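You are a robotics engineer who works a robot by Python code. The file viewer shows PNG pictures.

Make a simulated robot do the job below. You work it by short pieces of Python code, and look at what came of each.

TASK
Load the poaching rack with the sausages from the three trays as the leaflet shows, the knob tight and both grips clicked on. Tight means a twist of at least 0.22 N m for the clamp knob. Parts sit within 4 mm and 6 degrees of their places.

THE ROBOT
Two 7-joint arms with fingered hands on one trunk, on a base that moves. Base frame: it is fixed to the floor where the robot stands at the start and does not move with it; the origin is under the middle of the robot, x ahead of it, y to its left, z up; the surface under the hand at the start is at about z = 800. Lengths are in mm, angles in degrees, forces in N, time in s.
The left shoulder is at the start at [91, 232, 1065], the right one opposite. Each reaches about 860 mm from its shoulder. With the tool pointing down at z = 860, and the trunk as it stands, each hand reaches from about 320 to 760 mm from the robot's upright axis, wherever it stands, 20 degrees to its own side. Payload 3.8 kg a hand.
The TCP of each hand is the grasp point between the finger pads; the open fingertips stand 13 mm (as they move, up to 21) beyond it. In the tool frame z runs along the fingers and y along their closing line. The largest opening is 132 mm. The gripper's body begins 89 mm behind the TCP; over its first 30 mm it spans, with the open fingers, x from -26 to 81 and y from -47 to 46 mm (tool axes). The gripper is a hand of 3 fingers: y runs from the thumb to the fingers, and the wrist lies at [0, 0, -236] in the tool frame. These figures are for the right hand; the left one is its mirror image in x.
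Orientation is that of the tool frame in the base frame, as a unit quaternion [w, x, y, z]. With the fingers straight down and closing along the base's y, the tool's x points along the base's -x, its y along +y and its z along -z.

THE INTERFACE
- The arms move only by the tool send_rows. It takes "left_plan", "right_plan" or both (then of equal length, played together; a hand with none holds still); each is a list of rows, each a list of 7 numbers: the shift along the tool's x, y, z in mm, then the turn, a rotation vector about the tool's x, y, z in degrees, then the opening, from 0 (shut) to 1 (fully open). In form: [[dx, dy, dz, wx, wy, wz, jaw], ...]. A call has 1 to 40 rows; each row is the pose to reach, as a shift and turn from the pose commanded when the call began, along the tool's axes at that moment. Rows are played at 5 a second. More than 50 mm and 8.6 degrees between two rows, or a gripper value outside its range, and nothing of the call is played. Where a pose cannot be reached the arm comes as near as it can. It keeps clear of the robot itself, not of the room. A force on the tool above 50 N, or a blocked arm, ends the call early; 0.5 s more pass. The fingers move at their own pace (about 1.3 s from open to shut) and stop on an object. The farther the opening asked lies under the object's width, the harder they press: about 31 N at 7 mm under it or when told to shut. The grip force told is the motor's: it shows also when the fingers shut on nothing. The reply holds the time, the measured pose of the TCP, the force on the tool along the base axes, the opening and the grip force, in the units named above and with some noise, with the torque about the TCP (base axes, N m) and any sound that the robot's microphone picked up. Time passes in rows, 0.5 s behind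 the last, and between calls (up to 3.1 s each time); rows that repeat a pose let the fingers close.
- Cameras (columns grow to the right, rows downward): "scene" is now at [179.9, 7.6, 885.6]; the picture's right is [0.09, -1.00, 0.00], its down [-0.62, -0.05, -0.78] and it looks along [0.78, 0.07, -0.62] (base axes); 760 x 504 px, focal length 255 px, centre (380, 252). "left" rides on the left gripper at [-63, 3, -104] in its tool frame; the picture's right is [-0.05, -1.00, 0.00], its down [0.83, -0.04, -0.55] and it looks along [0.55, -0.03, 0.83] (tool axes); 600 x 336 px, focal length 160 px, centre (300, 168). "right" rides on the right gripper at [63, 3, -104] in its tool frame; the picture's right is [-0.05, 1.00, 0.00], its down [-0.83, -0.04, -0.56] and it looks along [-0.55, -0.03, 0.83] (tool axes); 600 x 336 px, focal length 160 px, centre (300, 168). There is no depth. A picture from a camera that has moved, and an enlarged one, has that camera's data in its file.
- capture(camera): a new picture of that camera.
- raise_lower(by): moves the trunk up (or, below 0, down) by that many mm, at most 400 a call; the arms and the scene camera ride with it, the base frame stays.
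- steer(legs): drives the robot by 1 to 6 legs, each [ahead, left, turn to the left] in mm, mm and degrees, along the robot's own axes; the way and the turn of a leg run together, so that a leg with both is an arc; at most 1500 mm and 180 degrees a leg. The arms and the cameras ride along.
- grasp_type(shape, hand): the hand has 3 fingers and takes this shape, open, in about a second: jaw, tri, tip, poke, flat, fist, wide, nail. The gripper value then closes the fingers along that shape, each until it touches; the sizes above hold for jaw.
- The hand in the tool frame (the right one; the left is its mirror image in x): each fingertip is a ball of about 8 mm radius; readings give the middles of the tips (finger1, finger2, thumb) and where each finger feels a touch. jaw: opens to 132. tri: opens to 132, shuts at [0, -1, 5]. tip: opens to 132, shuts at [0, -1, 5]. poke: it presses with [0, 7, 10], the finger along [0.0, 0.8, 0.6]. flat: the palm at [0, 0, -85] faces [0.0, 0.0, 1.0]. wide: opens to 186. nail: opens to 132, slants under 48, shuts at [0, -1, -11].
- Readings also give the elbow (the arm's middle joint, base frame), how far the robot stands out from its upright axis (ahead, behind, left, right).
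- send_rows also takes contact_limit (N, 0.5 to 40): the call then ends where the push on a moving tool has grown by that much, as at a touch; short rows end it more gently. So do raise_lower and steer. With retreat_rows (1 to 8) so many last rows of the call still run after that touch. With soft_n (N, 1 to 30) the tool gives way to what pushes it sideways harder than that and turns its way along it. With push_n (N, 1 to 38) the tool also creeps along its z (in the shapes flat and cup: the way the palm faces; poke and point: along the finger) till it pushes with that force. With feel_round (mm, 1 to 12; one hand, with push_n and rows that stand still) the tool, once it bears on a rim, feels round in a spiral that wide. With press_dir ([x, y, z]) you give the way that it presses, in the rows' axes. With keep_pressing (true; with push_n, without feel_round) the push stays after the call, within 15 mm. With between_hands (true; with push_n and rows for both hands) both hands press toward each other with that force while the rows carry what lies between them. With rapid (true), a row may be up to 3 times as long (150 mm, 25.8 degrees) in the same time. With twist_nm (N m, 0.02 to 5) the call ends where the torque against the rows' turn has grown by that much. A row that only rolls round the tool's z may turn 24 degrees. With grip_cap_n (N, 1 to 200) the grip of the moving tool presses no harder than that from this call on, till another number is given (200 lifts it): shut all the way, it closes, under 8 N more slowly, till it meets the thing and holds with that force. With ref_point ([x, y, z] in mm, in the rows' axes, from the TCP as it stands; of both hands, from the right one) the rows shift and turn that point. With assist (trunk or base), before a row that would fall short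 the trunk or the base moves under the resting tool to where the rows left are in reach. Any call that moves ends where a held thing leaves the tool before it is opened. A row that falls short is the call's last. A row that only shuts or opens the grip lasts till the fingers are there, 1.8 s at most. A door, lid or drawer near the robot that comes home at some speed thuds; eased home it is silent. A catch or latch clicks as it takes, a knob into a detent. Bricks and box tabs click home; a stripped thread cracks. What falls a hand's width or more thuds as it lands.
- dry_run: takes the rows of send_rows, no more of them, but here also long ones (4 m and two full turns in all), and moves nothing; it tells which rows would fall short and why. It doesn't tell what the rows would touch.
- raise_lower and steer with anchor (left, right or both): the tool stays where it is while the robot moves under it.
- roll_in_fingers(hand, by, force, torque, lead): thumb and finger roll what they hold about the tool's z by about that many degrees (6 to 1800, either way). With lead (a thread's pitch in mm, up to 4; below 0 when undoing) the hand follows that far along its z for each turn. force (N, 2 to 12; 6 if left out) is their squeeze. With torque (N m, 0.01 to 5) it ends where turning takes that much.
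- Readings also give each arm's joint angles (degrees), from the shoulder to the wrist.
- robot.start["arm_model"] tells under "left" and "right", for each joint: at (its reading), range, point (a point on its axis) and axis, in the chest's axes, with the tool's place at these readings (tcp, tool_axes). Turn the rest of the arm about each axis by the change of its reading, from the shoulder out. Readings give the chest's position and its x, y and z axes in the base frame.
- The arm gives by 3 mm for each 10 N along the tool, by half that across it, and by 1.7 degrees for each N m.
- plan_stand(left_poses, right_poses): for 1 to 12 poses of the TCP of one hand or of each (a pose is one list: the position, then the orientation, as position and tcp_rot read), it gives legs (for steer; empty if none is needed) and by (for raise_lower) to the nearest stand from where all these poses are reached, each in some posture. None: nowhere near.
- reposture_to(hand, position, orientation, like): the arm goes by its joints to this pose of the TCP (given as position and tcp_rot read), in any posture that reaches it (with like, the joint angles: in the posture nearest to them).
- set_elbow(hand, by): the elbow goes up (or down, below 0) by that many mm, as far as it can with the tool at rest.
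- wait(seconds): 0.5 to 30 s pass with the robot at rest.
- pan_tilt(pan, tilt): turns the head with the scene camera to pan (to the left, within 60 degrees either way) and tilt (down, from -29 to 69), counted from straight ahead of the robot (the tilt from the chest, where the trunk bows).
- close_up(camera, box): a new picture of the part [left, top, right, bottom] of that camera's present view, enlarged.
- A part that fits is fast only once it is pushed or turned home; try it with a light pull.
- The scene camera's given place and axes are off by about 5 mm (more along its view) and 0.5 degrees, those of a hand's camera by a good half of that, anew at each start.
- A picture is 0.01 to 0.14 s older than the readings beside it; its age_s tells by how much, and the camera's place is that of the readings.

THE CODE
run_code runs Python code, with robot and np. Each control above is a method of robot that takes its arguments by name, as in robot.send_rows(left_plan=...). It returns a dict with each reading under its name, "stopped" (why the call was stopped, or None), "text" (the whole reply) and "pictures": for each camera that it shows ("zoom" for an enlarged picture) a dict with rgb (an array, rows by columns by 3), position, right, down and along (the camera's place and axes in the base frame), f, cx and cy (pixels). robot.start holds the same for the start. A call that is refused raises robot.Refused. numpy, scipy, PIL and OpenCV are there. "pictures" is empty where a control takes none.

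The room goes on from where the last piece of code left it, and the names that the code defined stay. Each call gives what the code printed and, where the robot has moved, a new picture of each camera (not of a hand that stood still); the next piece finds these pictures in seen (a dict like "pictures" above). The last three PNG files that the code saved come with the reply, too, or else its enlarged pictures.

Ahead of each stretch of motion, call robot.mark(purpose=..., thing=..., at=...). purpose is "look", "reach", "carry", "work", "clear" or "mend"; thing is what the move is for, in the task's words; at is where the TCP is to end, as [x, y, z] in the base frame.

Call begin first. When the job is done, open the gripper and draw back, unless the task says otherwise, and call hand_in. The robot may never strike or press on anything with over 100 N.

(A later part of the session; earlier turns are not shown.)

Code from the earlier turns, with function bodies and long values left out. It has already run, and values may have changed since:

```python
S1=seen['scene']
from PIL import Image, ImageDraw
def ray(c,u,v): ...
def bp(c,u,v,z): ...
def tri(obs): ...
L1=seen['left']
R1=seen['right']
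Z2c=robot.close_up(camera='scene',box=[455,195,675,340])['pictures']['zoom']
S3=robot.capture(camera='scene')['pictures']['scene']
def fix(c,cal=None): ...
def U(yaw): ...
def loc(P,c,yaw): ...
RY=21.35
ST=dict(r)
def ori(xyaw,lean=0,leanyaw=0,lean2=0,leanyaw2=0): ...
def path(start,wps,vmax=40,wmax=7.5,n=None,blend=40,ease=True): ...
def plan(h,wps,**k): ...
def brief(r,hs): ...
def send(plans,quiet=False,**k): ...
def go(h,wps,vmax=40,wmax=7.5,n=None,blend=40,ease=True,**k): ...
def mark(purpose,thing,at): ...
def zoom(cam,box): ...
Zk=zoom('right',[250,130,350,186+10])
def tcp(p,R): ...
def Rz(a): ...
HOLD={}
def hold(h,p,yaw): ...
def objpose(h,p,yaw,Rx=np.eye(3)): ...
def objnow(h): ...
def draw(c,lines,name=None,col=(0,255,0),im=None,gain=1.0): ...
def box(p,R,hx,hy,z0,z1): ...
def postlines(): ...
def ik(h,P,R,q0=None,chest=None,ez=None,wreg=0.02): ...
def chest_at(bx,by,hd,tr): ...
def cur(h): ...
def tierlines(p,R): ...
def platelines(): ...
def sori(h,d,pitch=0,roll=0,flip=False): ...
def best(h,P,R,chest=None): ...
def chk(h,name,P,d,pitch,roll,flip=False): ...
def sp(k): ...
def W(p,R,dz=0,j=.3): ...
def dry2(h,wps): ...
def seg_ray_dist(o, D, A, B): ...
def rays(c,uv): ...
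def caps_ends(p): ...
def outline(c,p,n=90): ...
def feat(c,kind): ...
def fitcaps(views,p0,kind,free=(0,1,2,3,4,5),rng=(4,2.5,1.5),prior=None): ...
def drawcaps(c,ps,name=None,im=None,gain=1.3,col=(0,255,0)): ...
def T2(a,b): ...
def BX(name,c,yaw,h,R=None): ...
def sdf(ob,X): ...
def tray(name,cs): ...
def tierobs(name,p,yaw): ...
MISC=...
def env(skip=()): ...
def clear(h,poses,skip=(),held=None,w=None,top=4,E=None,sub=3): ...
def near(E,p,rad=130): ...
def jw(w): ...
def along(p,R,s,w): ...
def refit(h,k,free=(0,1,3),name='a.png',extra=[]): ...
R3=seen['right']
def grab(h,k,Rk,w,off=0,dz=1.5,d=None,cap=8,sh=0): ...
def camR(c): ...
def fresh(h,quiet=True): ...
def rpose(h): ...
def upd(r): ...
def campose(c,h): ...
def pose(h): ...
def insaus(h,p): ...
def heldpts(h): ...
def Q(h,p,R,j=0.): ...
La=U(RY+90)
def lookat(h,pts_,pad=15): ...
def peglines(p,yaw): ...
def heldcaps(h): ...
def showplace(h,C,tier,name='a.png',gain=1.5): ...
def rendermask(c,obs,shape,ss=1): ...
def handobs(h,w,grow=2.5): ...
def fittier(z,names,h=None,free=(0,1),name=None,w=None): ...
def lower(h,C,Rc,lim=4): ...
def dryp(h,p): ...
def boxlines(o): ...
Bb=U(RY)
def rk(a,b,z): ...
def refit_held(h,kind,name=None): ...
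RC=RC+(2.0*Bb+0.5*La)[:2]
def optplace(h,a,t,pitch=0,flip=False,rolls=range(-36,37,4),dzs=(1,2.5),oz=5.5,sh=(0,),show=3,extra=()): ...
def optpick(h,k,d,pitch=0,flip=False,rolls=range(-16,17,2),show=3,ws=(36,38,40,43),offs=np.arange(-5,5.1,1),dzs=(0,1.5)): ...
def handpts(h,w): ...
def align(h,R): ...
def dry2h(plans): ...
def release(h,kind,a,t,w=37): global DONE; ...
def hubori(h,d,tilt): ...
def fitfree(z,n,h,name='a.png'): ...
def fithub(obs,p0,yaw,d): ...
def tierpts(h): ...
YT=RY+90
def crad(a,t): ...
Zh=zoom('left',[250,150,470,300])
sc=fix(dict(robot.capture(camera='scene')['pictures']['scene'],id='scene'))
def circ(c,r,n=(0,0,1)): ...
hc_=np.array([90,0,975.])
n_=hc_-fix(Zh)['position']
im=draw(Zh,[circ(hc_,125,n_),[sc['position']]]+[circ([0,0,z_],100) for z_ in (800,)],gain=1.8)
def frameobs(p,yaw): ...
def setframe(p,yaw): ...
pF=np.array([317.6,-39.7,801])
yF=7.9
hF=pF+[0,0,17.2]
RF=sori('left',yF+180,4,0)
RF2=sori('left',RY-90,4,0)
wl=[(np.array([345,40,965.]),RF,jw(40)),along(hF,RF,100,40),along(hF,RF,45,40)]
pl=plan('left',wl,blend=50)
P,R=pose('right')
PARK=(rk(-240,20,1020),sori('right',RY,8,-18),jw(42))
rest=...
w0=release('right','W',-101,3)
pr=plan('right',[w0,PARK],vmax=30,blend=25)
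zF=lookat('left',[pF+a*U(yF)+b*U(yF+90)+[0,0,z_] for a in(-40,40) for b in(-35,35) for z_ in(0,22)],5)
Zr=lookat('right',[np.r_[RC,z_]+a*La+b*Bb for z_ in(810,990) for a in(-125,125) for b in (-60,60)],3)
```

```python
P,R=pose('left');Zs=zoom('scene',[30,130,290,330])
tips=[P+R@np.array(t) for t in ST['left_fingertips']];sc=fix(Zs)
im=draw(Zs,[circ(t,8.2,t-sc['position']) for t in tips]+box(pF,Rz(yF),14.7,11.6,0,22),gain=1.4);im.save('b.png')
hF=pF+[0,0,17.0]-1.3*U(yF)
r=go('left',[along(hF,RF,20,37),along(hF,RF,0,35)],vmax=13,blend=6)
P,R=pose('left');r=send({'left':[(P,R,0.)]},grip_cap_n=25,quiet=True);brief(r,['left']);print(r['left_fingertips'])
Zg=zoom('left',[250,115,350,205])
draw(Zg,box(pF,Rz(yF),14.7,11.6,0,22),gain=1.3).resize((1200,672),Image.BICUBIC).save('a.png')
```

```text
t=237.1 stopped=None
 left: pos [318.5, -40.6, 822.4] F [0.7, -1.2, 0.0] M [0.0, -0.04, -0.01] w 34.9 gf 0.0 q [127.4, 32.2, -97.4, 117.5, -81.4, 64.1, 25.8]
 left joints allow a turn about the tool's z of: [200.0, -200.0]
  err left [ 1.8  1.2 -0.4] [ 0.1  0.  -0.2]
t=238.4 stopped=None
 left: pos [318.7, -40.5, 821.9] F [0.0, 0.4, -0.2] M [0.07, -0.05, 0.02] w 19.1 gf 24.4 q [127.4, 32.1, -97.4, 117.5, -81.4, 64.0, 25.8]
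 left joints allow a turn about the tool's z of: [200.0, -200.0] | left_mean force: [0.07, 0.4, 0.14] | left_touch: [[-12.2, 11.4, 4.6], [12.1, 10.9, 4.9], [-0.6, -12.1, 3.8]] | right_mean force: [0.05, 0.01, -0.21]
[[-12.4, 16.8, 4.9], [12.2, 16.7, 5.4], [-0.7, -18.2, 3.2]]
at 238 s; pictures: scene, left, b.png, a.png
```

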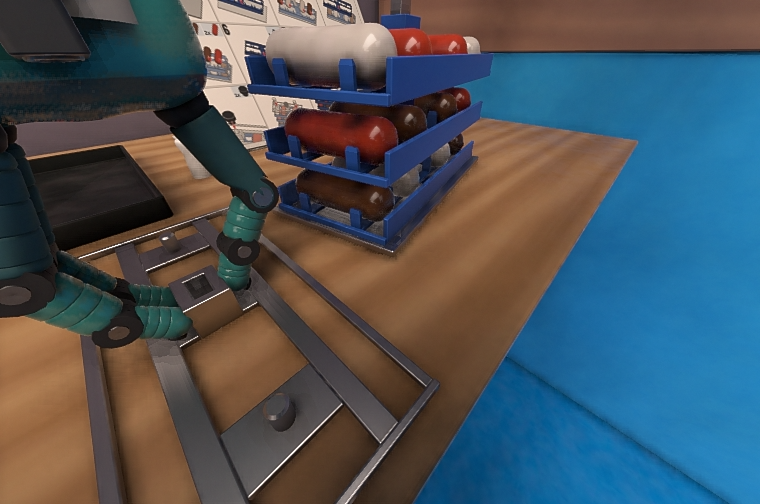

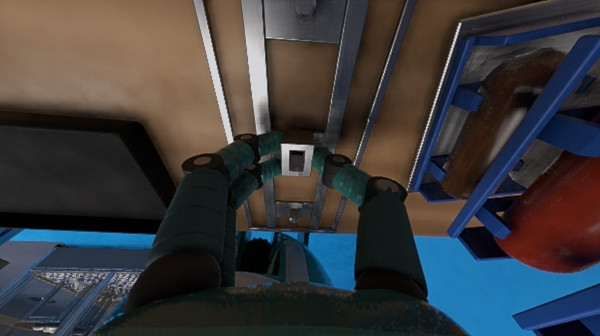

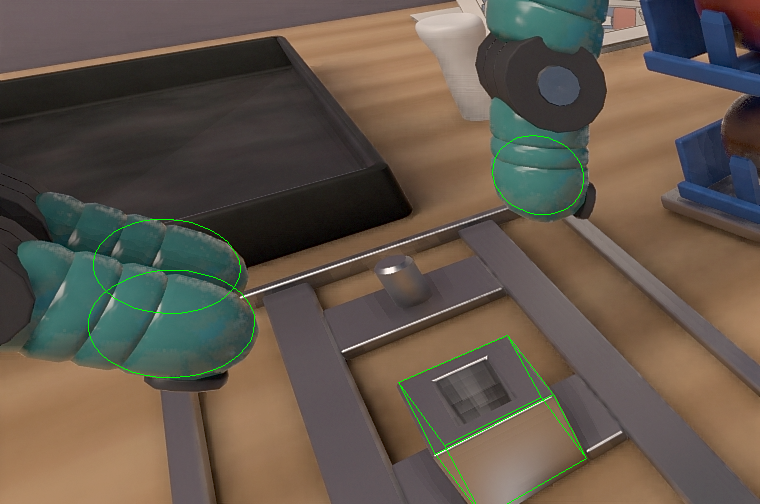

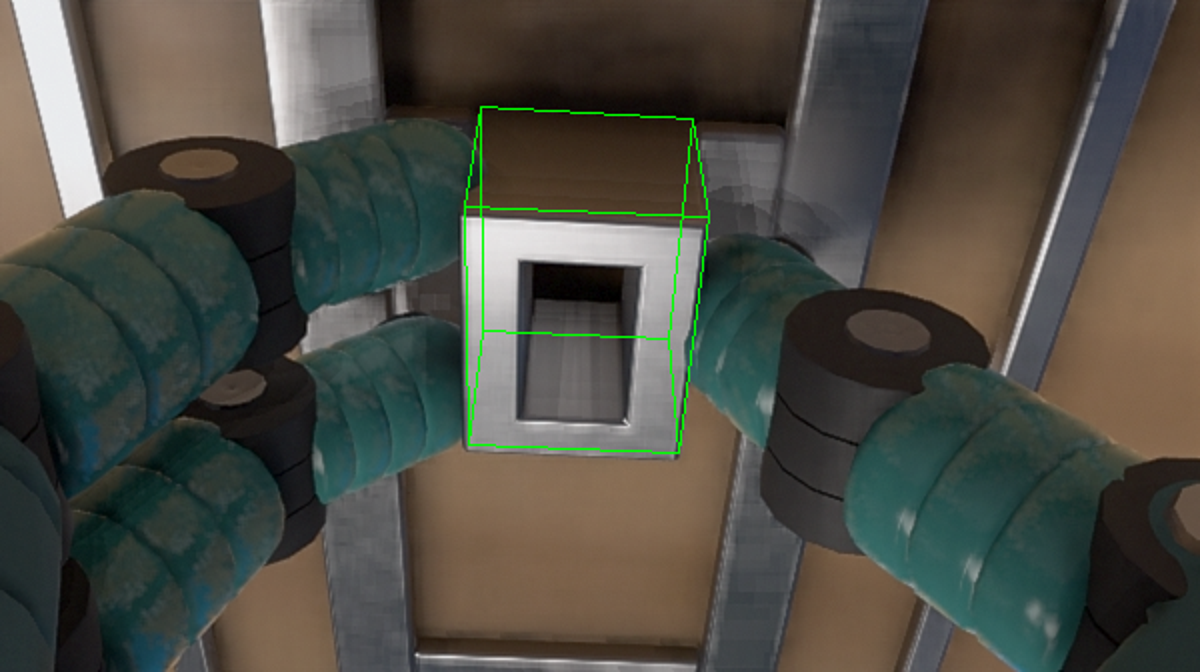

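```python
hold('left',pF-0.9*U(yF)+[0,.2,0],yF);setframe(None,0)
def framepts(h):
    o,Ro=HOLD[h];X=[[a,b,2] for a in np.linspace(-124,124,17) for b in(-57,-27,27,57)]+[[a,b,2] for a in(-124,124) for b in(-42,-10,10,42)]+[[a,0,13] for a in(-85,85)]
    return np.c_[np.array(X)@Ro.T+o,np.full(len(X),3.)]
tg=RC+(-0.8*La-0.6*Bb)[:2]
w=[(*objpose('left',[pF[0]+3,pF[1]+2,835],yF),0),(*objpose('left',[385,25,900],yF+8),0),(*objpose('left',[405,15,1020],yF+40),0),(*objpose('left',[*tg,1020],YT),0),(*objpose('left',[*tg,1000],YT),0)]
p=plan('left',w,blend=40);c1=clear('left',p[1:],held=framepts('left'),w=20,top=6);print(len(p),c1)
if dryp('left',p+path(p[-1],[(*objpose('left',[*tg,948],YT),0)])) and c1[0][0]>12:
    mark('carry','top frame',objpose('left',[*tg,952],YT)[0])
    r=send({'left':p})
    p,Ro=objnow('left');print(loc(p,RC,RY))
    Za=zoom('left',[245,85,355,195])
    im=draw(Za,box(p,Ro,14.7,11.6,0,22),gain=1.4);draw(Za,postlines()+box(np.r_[RC,904],Rz(YT),14.7,11.4,48,48)[:1],col=(255,0,0),im=im).resize((1200,672),Image.BICUBIC).save('a.png')
    Zr=lookat('right',[np.r_[RC,z_]+a*La for z_ in(950,1035) for a in(-40,30)],8)
    im=draw(Zr,box(p,Ro,14.7,11.6,0,22),gain=1.5);draw(Zr,postlines(),col=(255,0,0),im=im).resize((1200,672),Image.BICUBIC).save('b.png')
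```

```text
19 [(20.5, 'stud', 'th0.0', 1021), (22.2, 'stud', 'held', 1021), (25.1, 'Rtwall', 'held', 858), (29.6, 'body', 'held', 858), (31.9, 'post', 'held', 1021), (34.6, 'post', 'nail', 1021)]
dry: every row is in reach
t=242.7 stopped=None
 left: pos [396.3, -254.3, 1021.7] F [0.6, 0.2, -3.4] M [-0.01, 0.0, 0.02] w 19.1 gf 25.0 q [154.3, 3.0, -97.5, 52.8, -44.3, 80.5, 96.9]
 left joints allow a turn about the tool's z of: [270.0, -90.0] | left_touch: [[-11.3, 12.4, 5.3], [12.3, 12.1, 5.0], [0.0, -12.1, 4.1]]
  err left [1.5 0.  0.8] [-0.4  0.3  0. ]
[   0.7   -1.4 1000.8]
at 243 s; pictures: scene, left, a.png, b.png
```

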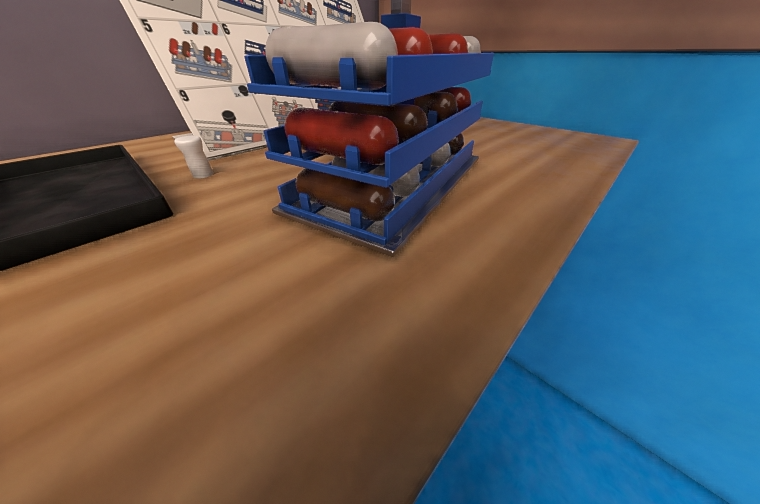

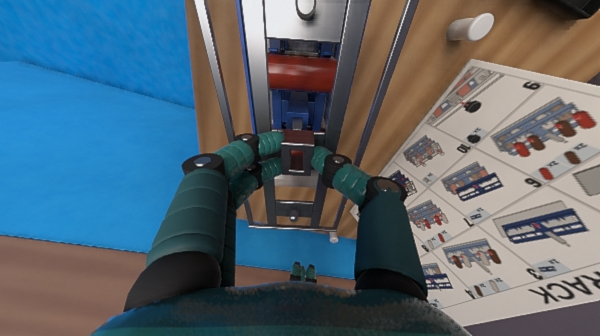

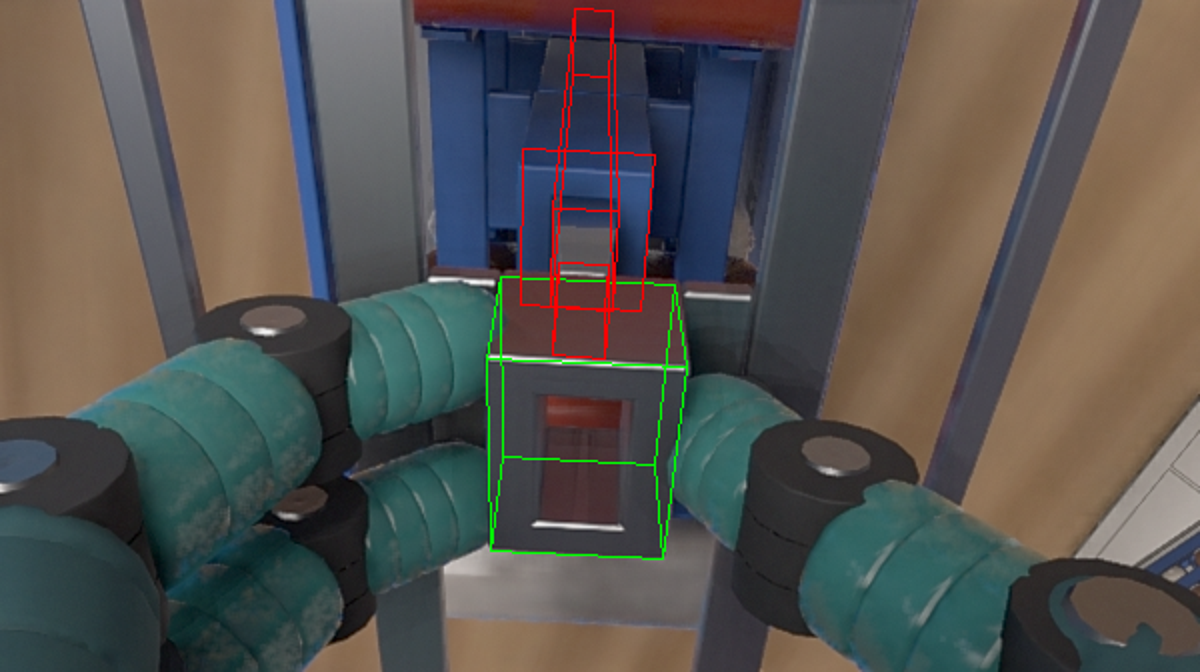

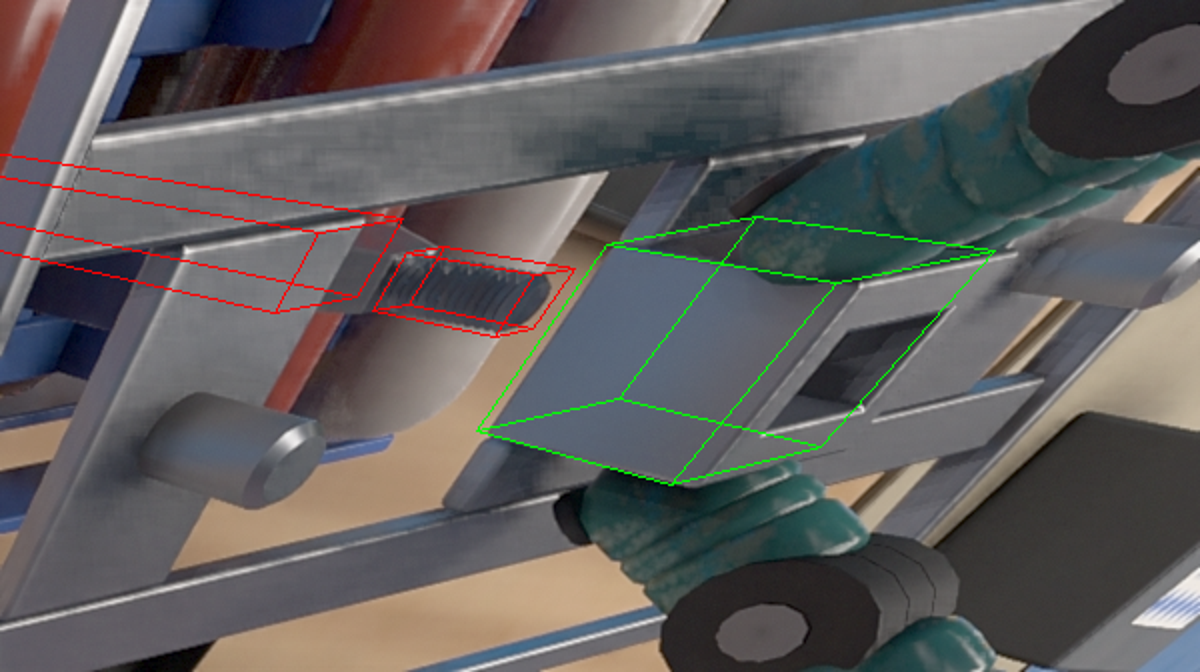

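```python
tg=RC+(-2.4*La-0.3*Bb)[:2]
r=go('left',[(*objpose('left',[*tg,996],YT),0),(*objpose('left',[*tg,946],YT),0)],vmax=4.5,blend=2,ease=False,contact_limit=7)
print(loc(objnow('left')[0],RC,RY))
```

```text
t=246.0 stopped=stopped in row 13 (left hand): the force on the tool changed by as much as was asked; the commanded pose now lies on the row's line, as far along as the tool got
 left: pos [398.5, -254.1, 973.8] F [0.6, 0.4, -1.3] M [0.01, 0.02, 0.01] w 19.4 gf 24.6 q [151.2, 1.8, -99.7, 56.9, -46.7, 74.9, 99.1]
 left joints allow a turn about the tool's z of: [280.0, -90.0] | stopped in row 13 (left hand): the force on the tool changed by as much as was asked; the commanded pose now lies on the row's line, as far along as the tool got | left_touch: [[-12.2, 12.3, 4.9], [12.3, 11.8, 4.7], [-0.8, -11.3, 3.9]]
  err left [ 0.2 -0.3  6.6] [-0.  -0.   0.1]
[ -0.2  -2.8 952.6]
at 246 s; pictures: scene, left
```

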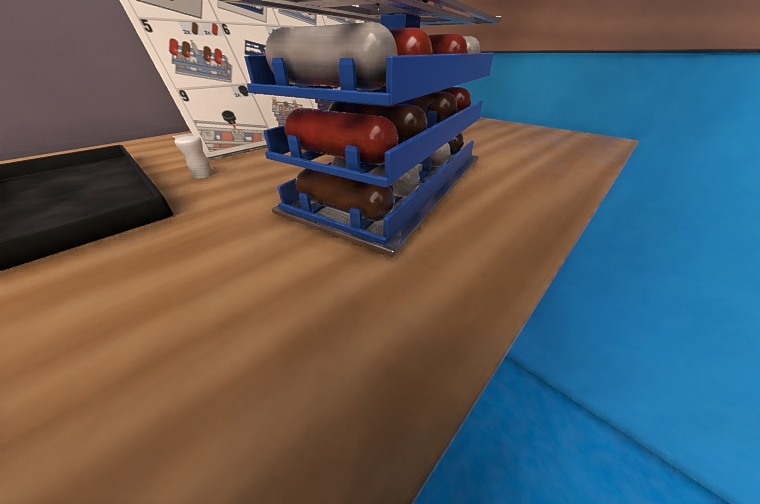

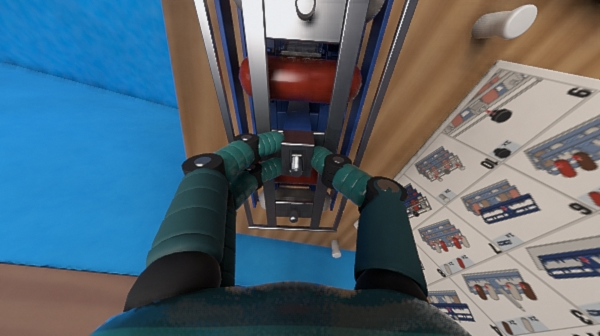

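```python
print('floor/wall',bp(fix(S3),511,378,0),bp(fix(S3),700,503,0))
print('table edge',bp(fix(S3),610,202,801),bp(fix(S3),428,503,801))
Image.fromarray(np.clip(255*(Zk['rgb']/255.)**(1/1.7),0,255).astype(np.uint8)).resize((1200,672),Image.BICUBIC).save('a.png')
Image.fromarray(np.clip(255*(Z2c['rgb']/255.)**(1/1.3),0,255).astype(np.uint8)).save('b.png')
P,R=pose('left')
LP=(np.array([425,215,1075.]),sori('left',-35,12,8),jw(42))
wl=[(P+[0,0,45],R,jw(36)),(np.array([400,-100,1060.]),sori('left',RY-90,12,0),jw(40)),LP]
pl=path((P,R,jw(35)),wl,blend=35);setframe(np.r_[RC,952],YT);print(clear('left',pl));dryp('left',pl)
KN=np.array([788,-540,823.])
for st in [(46,-340,25,40),(46,-340,20,40),(50,-380,20,40),(46,-340,25,90),(46,-340,25,125)]:
    ch=chest_at(*st);print(st)
    Rn=ori(-82);print('  knob',best('right',tcp(KN,Rn),Rn,ch))
    for xy in (-82,205): Rn=ori(xy);print('  stud',xy,best('right',tcp([*RC,1020],Rn),Rn,ch))
```

```text
floor/wall [ 253.2 -780.2    0. ] [-282.52 -876.39    0.  ]
table edge [ 268.06 -710.98  801.  ] [ 188.81 -102.5   801.  ]
[(6.2, 'Fhub', 'th0.0', 985), (11.9, 'post', 'th0.0', 985), (12.4, 'stud', 'th0.0', 985), (13.2, 'Frail', 'nail', 985)]
dry: every row is in reach
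(46, -340, 25, 40)
  knob (0.0, array([  84.,   72.,  -56.,   55.,   87.,  -88., -161.]))
  stud -82 (0.0, array([ 114.,   52.,  -52.,  120.,  111., -107.,  -65.]))
  stud 205 (0.0, array([ 119.,   55.,  -59.,  120.,  114., -101.,    6.]))
(46, -340, 20, 40)
  knob (0.0, array([  91.,   62.,  -60.,   47.,   86.,  -89., -164.]))
  stud -82 (0.0, array([ 115.,   46.,  -53.,  116.,  109., -107.,  -68.]))
  stud 205 (0.0, array([ 120.,   49.,  -60.,  116.,  112., -101.,    2.]))
(50, -380, 20, 40)
  knob (0.0, array([  92.,   60.,  -61.,   48.,   85.,  -89., -159.]))
  stud -82 (0.0, array([ 118.,   40.,  -55.,  109.,  107., -107.,  -69.]))
  stud 205 (0.0, array([ 122.,   42.,  -61.,  109.,  110., -101.,    2.]))
(46, -340, 25, 90)
  knob (0.0, array([  78.,   60.,  -62.,   40.,   88.,  -82., -167.]))
  stud -82 (0.0, array([ 100.,   50.,  -56.,  120.,  103., -103.,  -69.]))
  stud 205 (0.0, array([104.,  52., -60., 120., 105., -99.,   3.]))
(46, -340, 25, 125)
  knob (1.8, array([  80.,   40., -140.,    2.,  164.,  -77.,  172.]))
  stud -82 (0.0, array([  91.,   47.,  -59.,  118.,   97., -100.,  -72.]))
  stud 205 (0.0, array([ 93.,  48., -62., 119.,  98., -97.,   1.]))
at 246 s; pictures: scene, a.png, b.png
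```

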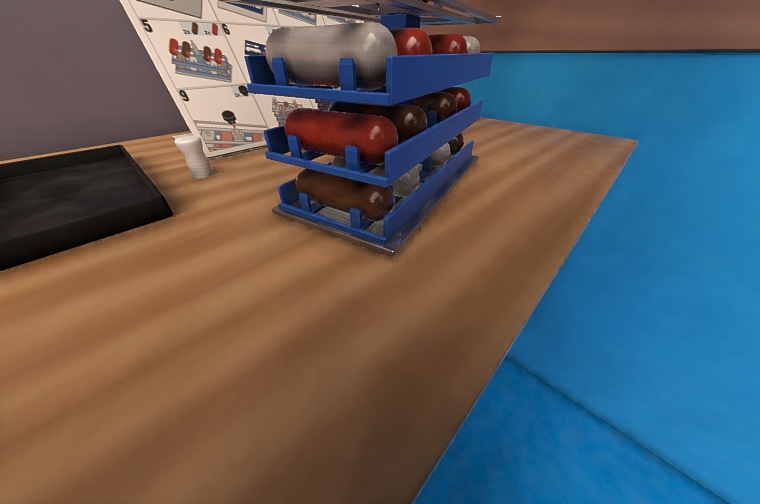

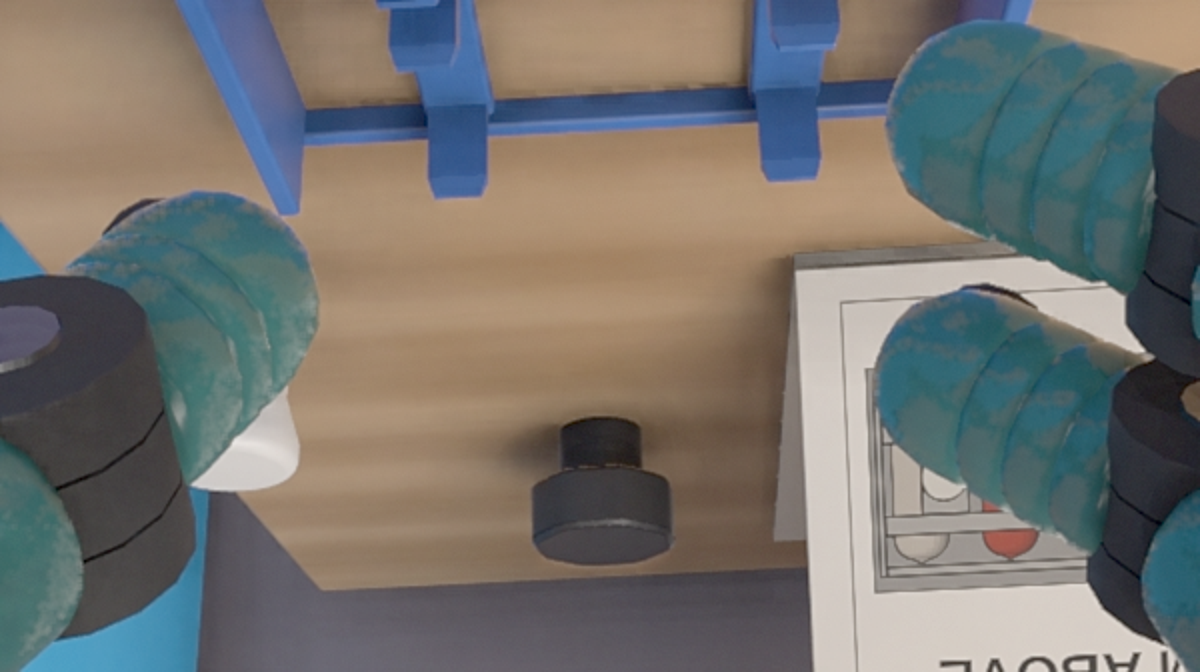

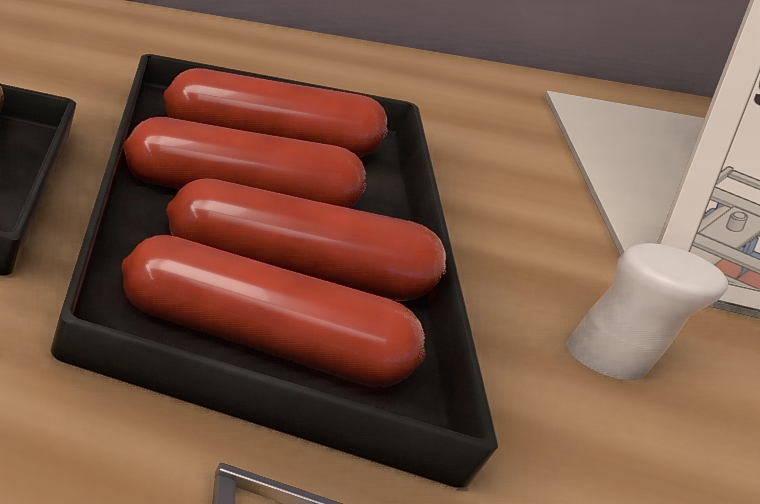

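```python
print('band bottom corner',tri([(fix(S1),461,257),(fix(S3),383,95)]))
print('band top corner',tri([(fix(S1),461,198),(fix(S3),380,5)]))
def plane_of(c,a,b):
    n=np.cross(ray(c,*a),ray(c,*b));n/=np.linalg.norm(n);return n,n@c['position']
n1,d1=plane_of(fix(S1),(470,257.5),(760,265));n2,d2=plane_of(fix(S3),(390,96),(760,143))
for x in (-200,0,300,600,900): print(x,np.linalg.solve(np.array([n1,n2,[1,0,0]]),[d1,d2,x]))
a=Image.fromarray(S1['rgb']).crop((440,100,760,400)).resize((960,900),Image.BICUBIC);a.save('a.png')
Image.fromarray(R1['rgb']).resize((1200,672),Image.BICUBIC).save('b.png')
Image.fromarray(L1['rgb']).resize((1200,672),Image.BICUBIC).save('c.png')
```

```text
band bottom corner (array([ 963.79, -676.94,  928.16]), [0.22, 0.22])
band top corner (array([ 909.43, -627.85, 1136.83]), [3.83, 3.83])
-200 [-200.   -838.69  924.86]
0 [   0.   -811.77  925.23]
300 [ 300.   -771.38  925.79]
600 [ 600.   -730.99  926.35]
900 [ 900.   -690.6   926.91]
at 246 s; pictures: a.png, b.png, c.png
```

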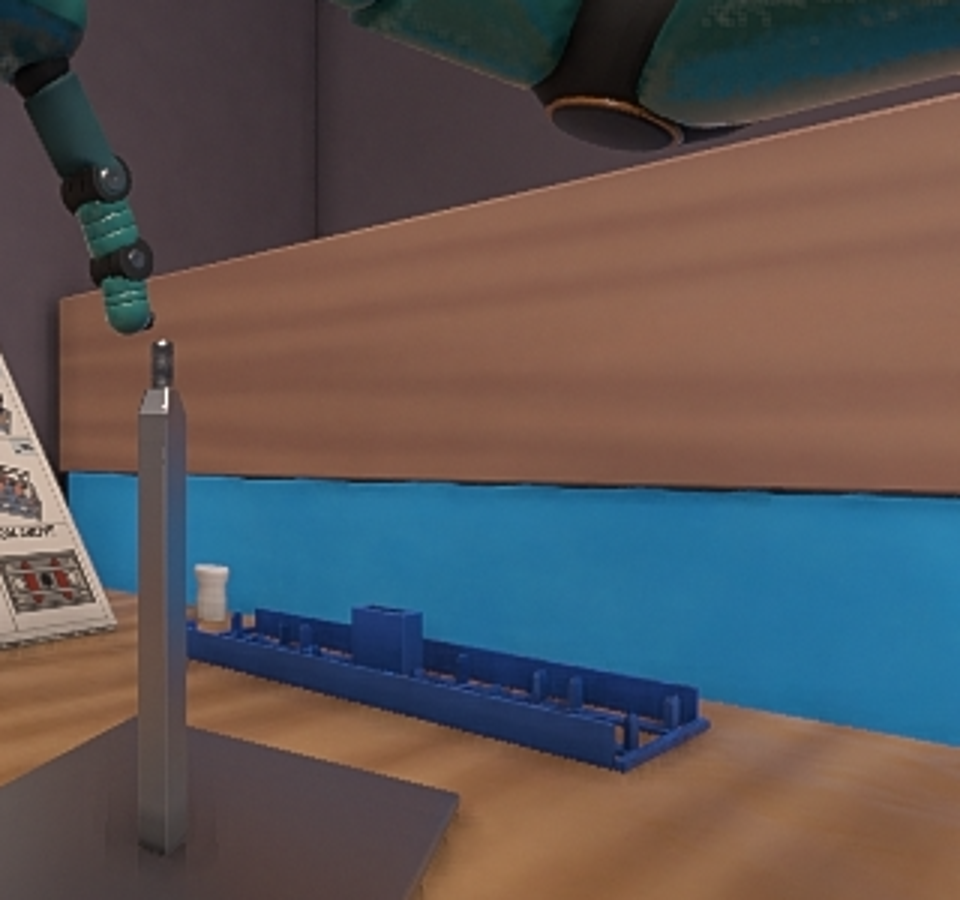

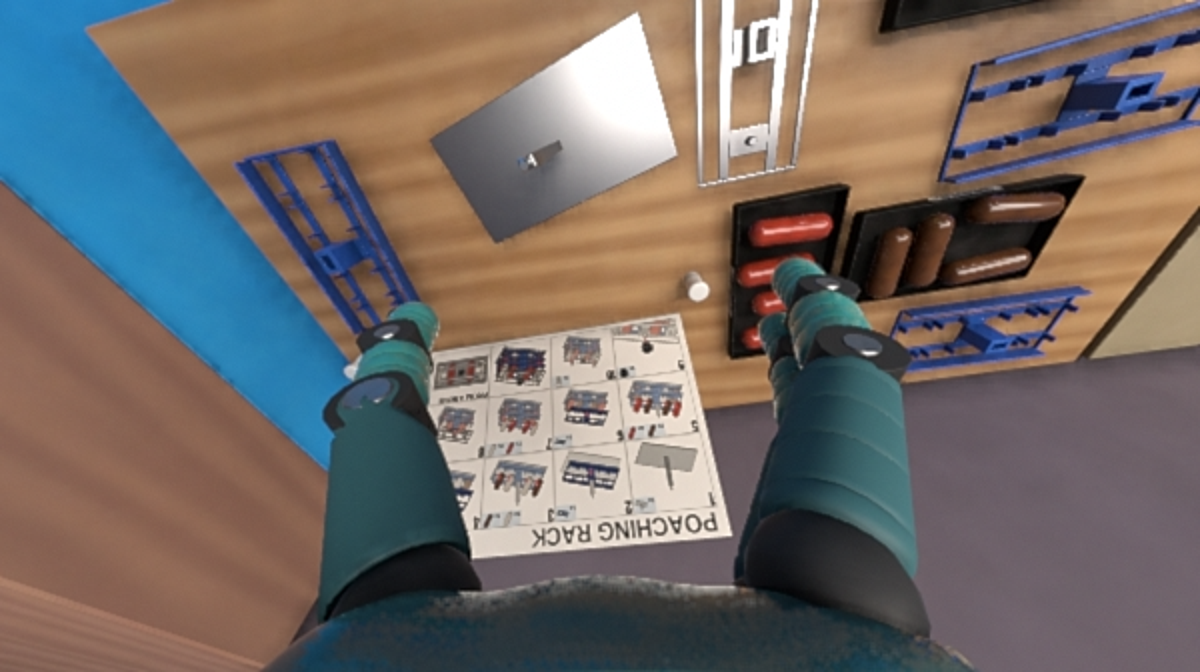

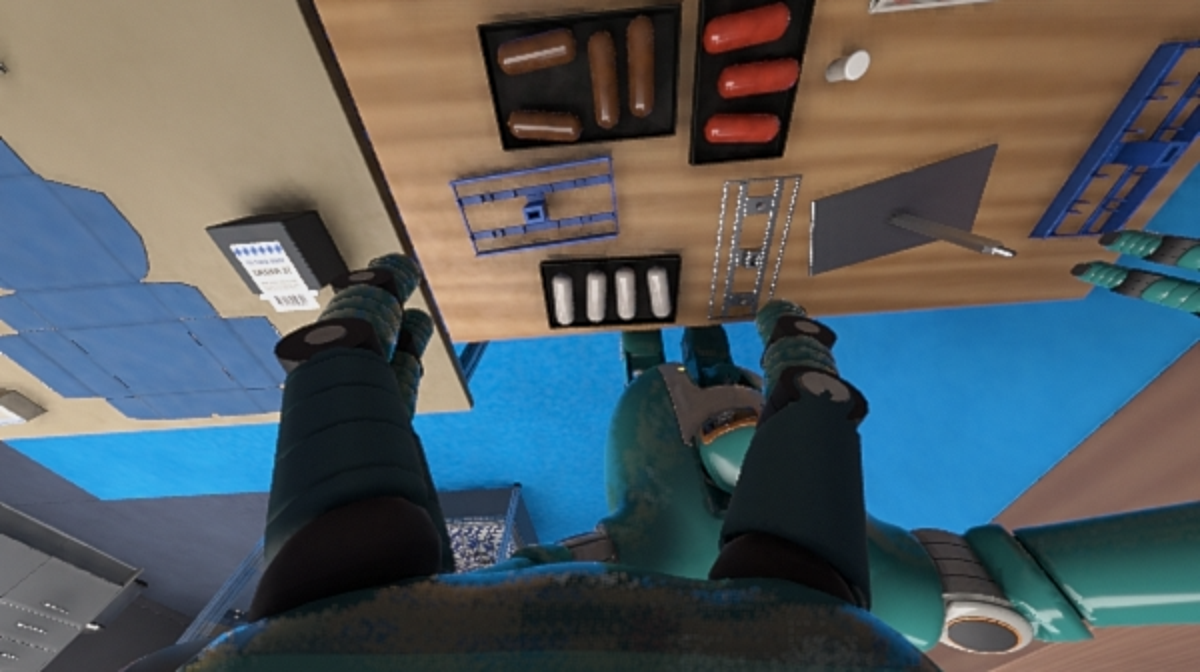

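```python
nW=U(97.67);MISC['wall']=BX('wall',np.array([300,-771.4,577])-50*nW,7.67,[900,50,577])
MISC['lbase']=BX('lbase',[(638+694.5)/2+95,(-94.6-504)/2+13,802],7.8,[96,207,2])
def walld(p): return float((np.array(p)-[300,-771.4,0])@nW)
for st in [(35,-260,35,40),(30,-230,35,40),(40,-290,30,40),(25,-200,42,40),(35,-260,35,125)]:
    ch=chest_at(*st);print(st)
    for nm,p_,xy in [('knob',KN,-110),('knob',KN,-172),('stud',np.r_[RC,1015],200),('stud',np.r_[RC,1015],250),('g2',np.array([703,-612,838]),200)]:
        Rn=ori(xy);q,e,ea,el=ik('right',tcp(p_,Rn),Rn,[95,70,-60,80,100,-90,-100 if nm!='stud' else 0],ch,wreg=.01)
        print('  ',nm,xy,round(e+ea,1),q.round(0),el.round(0),'wall',round(walld(el)))
```

```text
(35, -260, 35, 40)
   knob -110 0.0 [  72.   94.  -66.   57.  107.  -78. -144.] [ 499. -593. 1118.] wall 151
   knob -172 0.0 [ 74.  94. -68.  57. 107. -77. -82.] [ 499. -592. 1120.] wall 151
   stud 200 0.0 [ 109.   84.  -48.  138.  123. -100.   10.] [ 524. -517. 1188.] wall 222
   stud 250 0.0 [ 103.   81.  -40.  138.  123. -104.  -37.] [ 532. -507. 1168.] wall 231
   g2 200 0.0 [ 77. 115. -86.  80. 118. -66. -96.] [ 427. -651. 1188.] wall 102
(30, -230, 35, 40)
   knob -110 0.0 [  70.   94.  -65.   51.  108.  -79. -150.] [ 494. -563. 1113.] wall 181
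   knob -172 0.0 [ 72.  94. -68.  51. 109. -78. -88.] [ 494. -562. 1116.] wall 182
   stud 200 0.0 [107.  92. -46. 141. 125. -99.   5.] [ 499. -528. 1191.] wall 214
   stud 250 0.0 [ 101.   90.  -38.  140.  125. -102.  -43.] [ 506. -522. 1177.] wall 220
   g2 200 0.0 [  76.  115.  -88.   74.  121.  -66. -103.] [ 424. -621. 1186.] wall 133
(40, -290, 30, 40)
   knob -110 0.0 [  80.   85.  -64.   57.   98.  -82. -139.] [ 502. -620. 1100.] wall 123
   knob -172 0.0 [ 80.  85. -66.  57.  99. -82. -77.] [ 502. -620. 1102.] wall 123
   stud 200 0.0 [ 113.   70.  -52.  132.  118. -101.   12.] [ 530. -513. 1184.] wall 226
   stud 250 0.0 [ 108.   67.  -46.  131.  117. -106.  -36.] [ 537. -502. 1162.] wall 235
   g2 200 0.0 [ 77. 107. -76.  82. 110. -71. -87.] [ 430. -696. 1167.] wall 58
(25, -200, 42, 40)
   knob -110 0.0 [  61.  103.  -75.   48.  126.  -72. -160.] [ 499. -514. 1138.] wall 229
   knob -172 0.0 [ 63. 103. -77.  48. 127. -72. -99.] [ 500. -513. 1139.] wall 230
   stud 200 0.1 [ 60. 147. -15. 144. 144. -72. -32.] [ 320. -534. 1325.] wall 232
   stud 250 0.2 [ 60. 146. -15. 144. 144. -72. -82.] [ 322. -535. 1324.] wall 231
   g2 200 0.0 [  82.  121. -107.   69.  132.  -63. -116.] [ 433. -564. 1198.] wall 188
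(35, -260, 35, 125)
   knob -110 0.0 [  60.   71.  -65.   33.  101.  -75. -152.] [ 498. -549. 1135.] wall 194
   knob -172 0.0 [ 60.  71. -67.  33. 102. -75. -91.] [ 498. -549. 1137.] wall 194
   stud 200 0.0 [ 88.  78. -62. 138. 104. -90.   5.] [ 500. -535. 1251.] wall 207
   stud 250 0.0 [ 86.  78. -58. 138. 104. -91. -44.] [ 502. -534. 1242.] wall 208
   g2 200 0.0 [ 54.  97. -81.  69. 115. -60. -96.] [ 440. -650. 1216.] wall 101
at 246 s; pictures: none, as the robot has not moved
```

```python
P,R=pose('left')
mark('clear','top frame',wl[0][0])
r=send({'left':[(P,R,jw(35))]},quiet=True)
pl=plan('left',wl,blend=35)
RP=(np.array([440,-455,1045.]),sori('right',RY-15,8,-10),jw(42))
pr=plan('right',[RP],n=len(pl));print(clear('right',pr))
r=send({'left':pl,'right':pr});print(r['right_elbow'],r['left_elbow'],r['stands out'])
for u in (0,.25,.5,.75,1):
    b=np.array([35*u,-255*u,0]);Rb=Rz(33*u)
    e=b+Rb@np.array(r['right_elbow']);Pr,Rr=pose('right');Pl,Rl_=pose('left')
    print(u,'elbow',e.round(0),round(walld(e)),clear('right',[(b+Rb@Pr,Rb@Rr,.32)],top=2,skip=['body']),clear('left',[(b+Rb@Pl,Rb@Rl_,.32)],top=1,skip=['body']))
```

```text
[(87.5, 'Fend', 'nail', 1043), (89.5, 'Frail', 'nail', 1044), (90.9, 'Fside', 'nail', 1045), (102.8, 'Fpin', 'nail', 1045)]
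t=251.3 stopped=None
 left: pos [423.2, 215.8, 1074.8] F [-0.5, 0.5, -0.8] M [-0.02, -0.01, -0.01] w 41.3 gf 0.0 q [149.4, 91.9, -96.6, 116.4, -55.6, 83.7, 110.5]
 right: pos [439.9, -455.8, 1043.8] F [-1.4, 0.3, -0.2] M [0.0, 0.02, 0.02] w 41.2 gf 0.1 q [93.8, 111.7, -52.8, 96.1, 117.8, -94.3, -80.4]
 left joints allow a turn about the tool's z of: [290.0, -60.0] | right joints allow a turn about the tool's z of: [250.0, -90.0]
  err left [-1.8 -1.5  1.3] [-0.   0.1 -0.1]
  err right [-0.7  0.1 -0.9] [-0.3 -0.   0. ]
[126.0, -541.9, 1194.9] [209.8, 490.2, 1252.3] [468.0, 280.0, 567.0, 607.0]
0 elbow [ 126. -542. 1195.] 251 [(86.5, 'Fend', 'nail', 1044), (88.4, 'Frail', 'nail', 1044)] [(236.9, 'Btwall', 'nail', 1076)]
0.25 elbow [ 211. -582. 1195.] 200 [(98.0, 'Fend', 'nail', 1044), (100.5, 'Frail', 'nail', 1044)] [(242.7, 'Btwall', 'nail', 1076)]
0.5 elbow [ 292. -611. 1195.] 160 [(107.2, 'Fend', 'nail', 1044), (109.6, 'Fside', 'nail', 1044)] [(244.7, 'Wtwall', 'nail', 1076)]
0.75 elbow [ 368. -631. 1195.] 131 [(125.2, 'Fend', 'nail', 1044), (127.5, 'Fside', 'nail', 1044)] [(236.2, 'Wtwall', 'nail', 1076)]
1 elbow [ 436. -641. 1195.] 111 [(110.5, 'leaflet', 'nail', 1044), (144.6, 'Fend', 'nail', 1044)] [(235.9, 'Wtwall', 'nail', 1076)]
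at 251 s; pictures: scene, right, left
```

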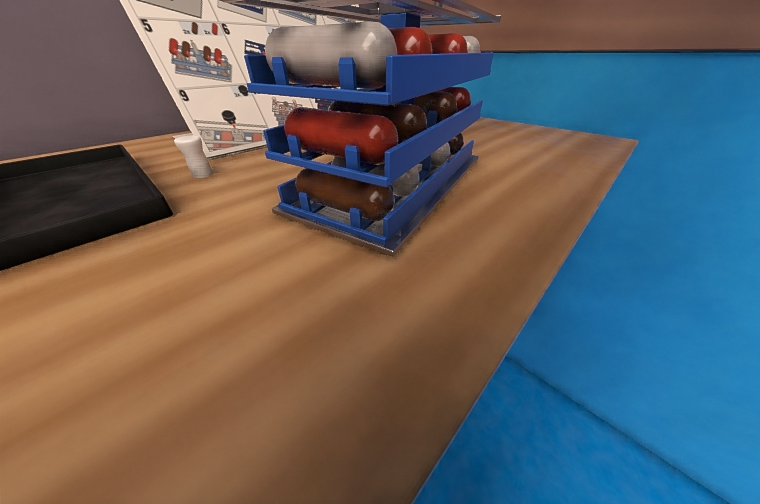

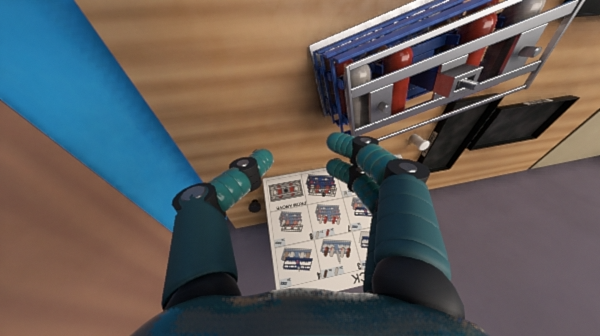

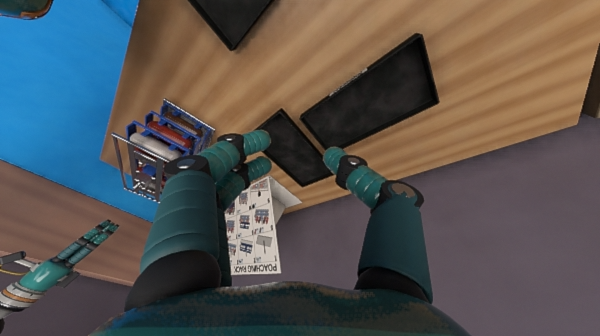

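```python
Zk2=zoom('right',[225,160,305,240])
mark('reach','clamp knob',[788,-540,828])
r=upd(robot.steer(legs=[[-39,-260,32.7]]));brief(r,['right','left']);print(r['robot x, y, heading'],r['right_elbow'],walld(r['right_elbow']),r['chest position'])
```

```text
t=254.5 stopped=None
 right: pos [648.8, -407.6, 1043.5] F [0.5, -0.8, -0.5] M [0.0, 0.0, 0.0] w 41.2 gf 0.0 q [93.7, 111.8, -52.9, 96.1, 117.8, -94.2, -80.5]
 left: pos [275.5, 151.7, 1074.7] F [0.4, -0.3, -0.7] M [0.0, 0.02, 0.0] w 41.3 gf 0.0 q [149.3, 91.9, -96.6, 116.3, -55.6, 83.7, 110.4]
[37.5, -254.9, 32.3] [427.8, -644.9, 1197.3] 108.31111259112124 [64.4, -238.1, 1090.8]
at 255 s; pictures: scene, right, left, 612_zoom.png
```

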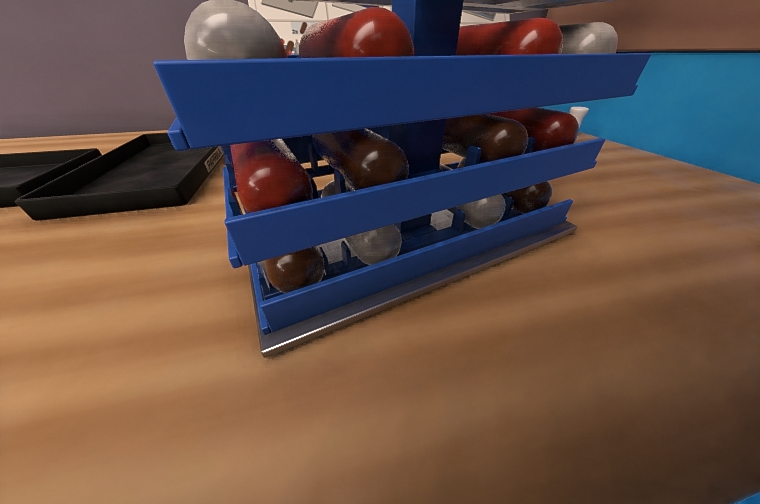

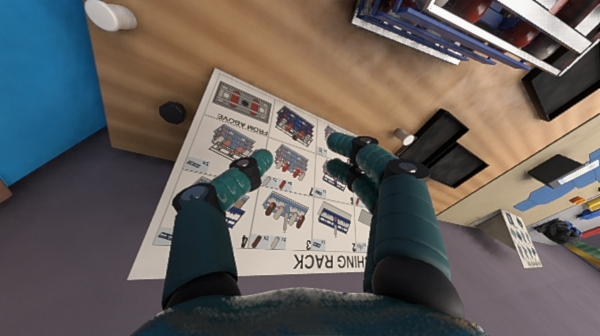

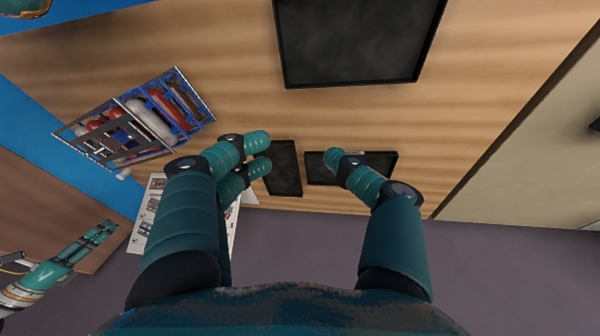

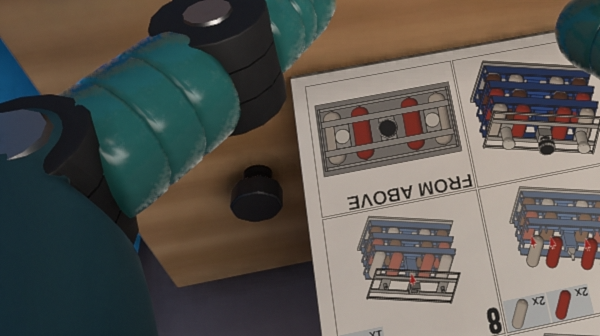

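```python
MISC['body']=('cap','body',np.array([62,-239,950.]),np.array([66,-237,1000.]),165)
S4=dict(robot.capture(camera='scene')['pictures']['scene'],id='scene');R4=dict(robot.capture(camera='right')['pictures']['right'],id='right')
im=draw(S4,box(np.array([396.8,-255.3,0]),Rz(YT),128,67,808,808)[:1],gain=1.3);im.save('c.png')
Zk3=zoom('right',[135,55,255,145]);Zg2=zoom('right',[65,0,165,56])
for z,n in((Zk3,'a.png'),(Zg2,'b.png')): Image.fromarray(np.clip(255*(z['rgb']/255.)**(1/1.8),0,255).astype(np.uint8)).resize((1200,672),Image.BICUBIC).save(n)
```

```text
at 255 s; pictures: c.png, a.png, b.png
```

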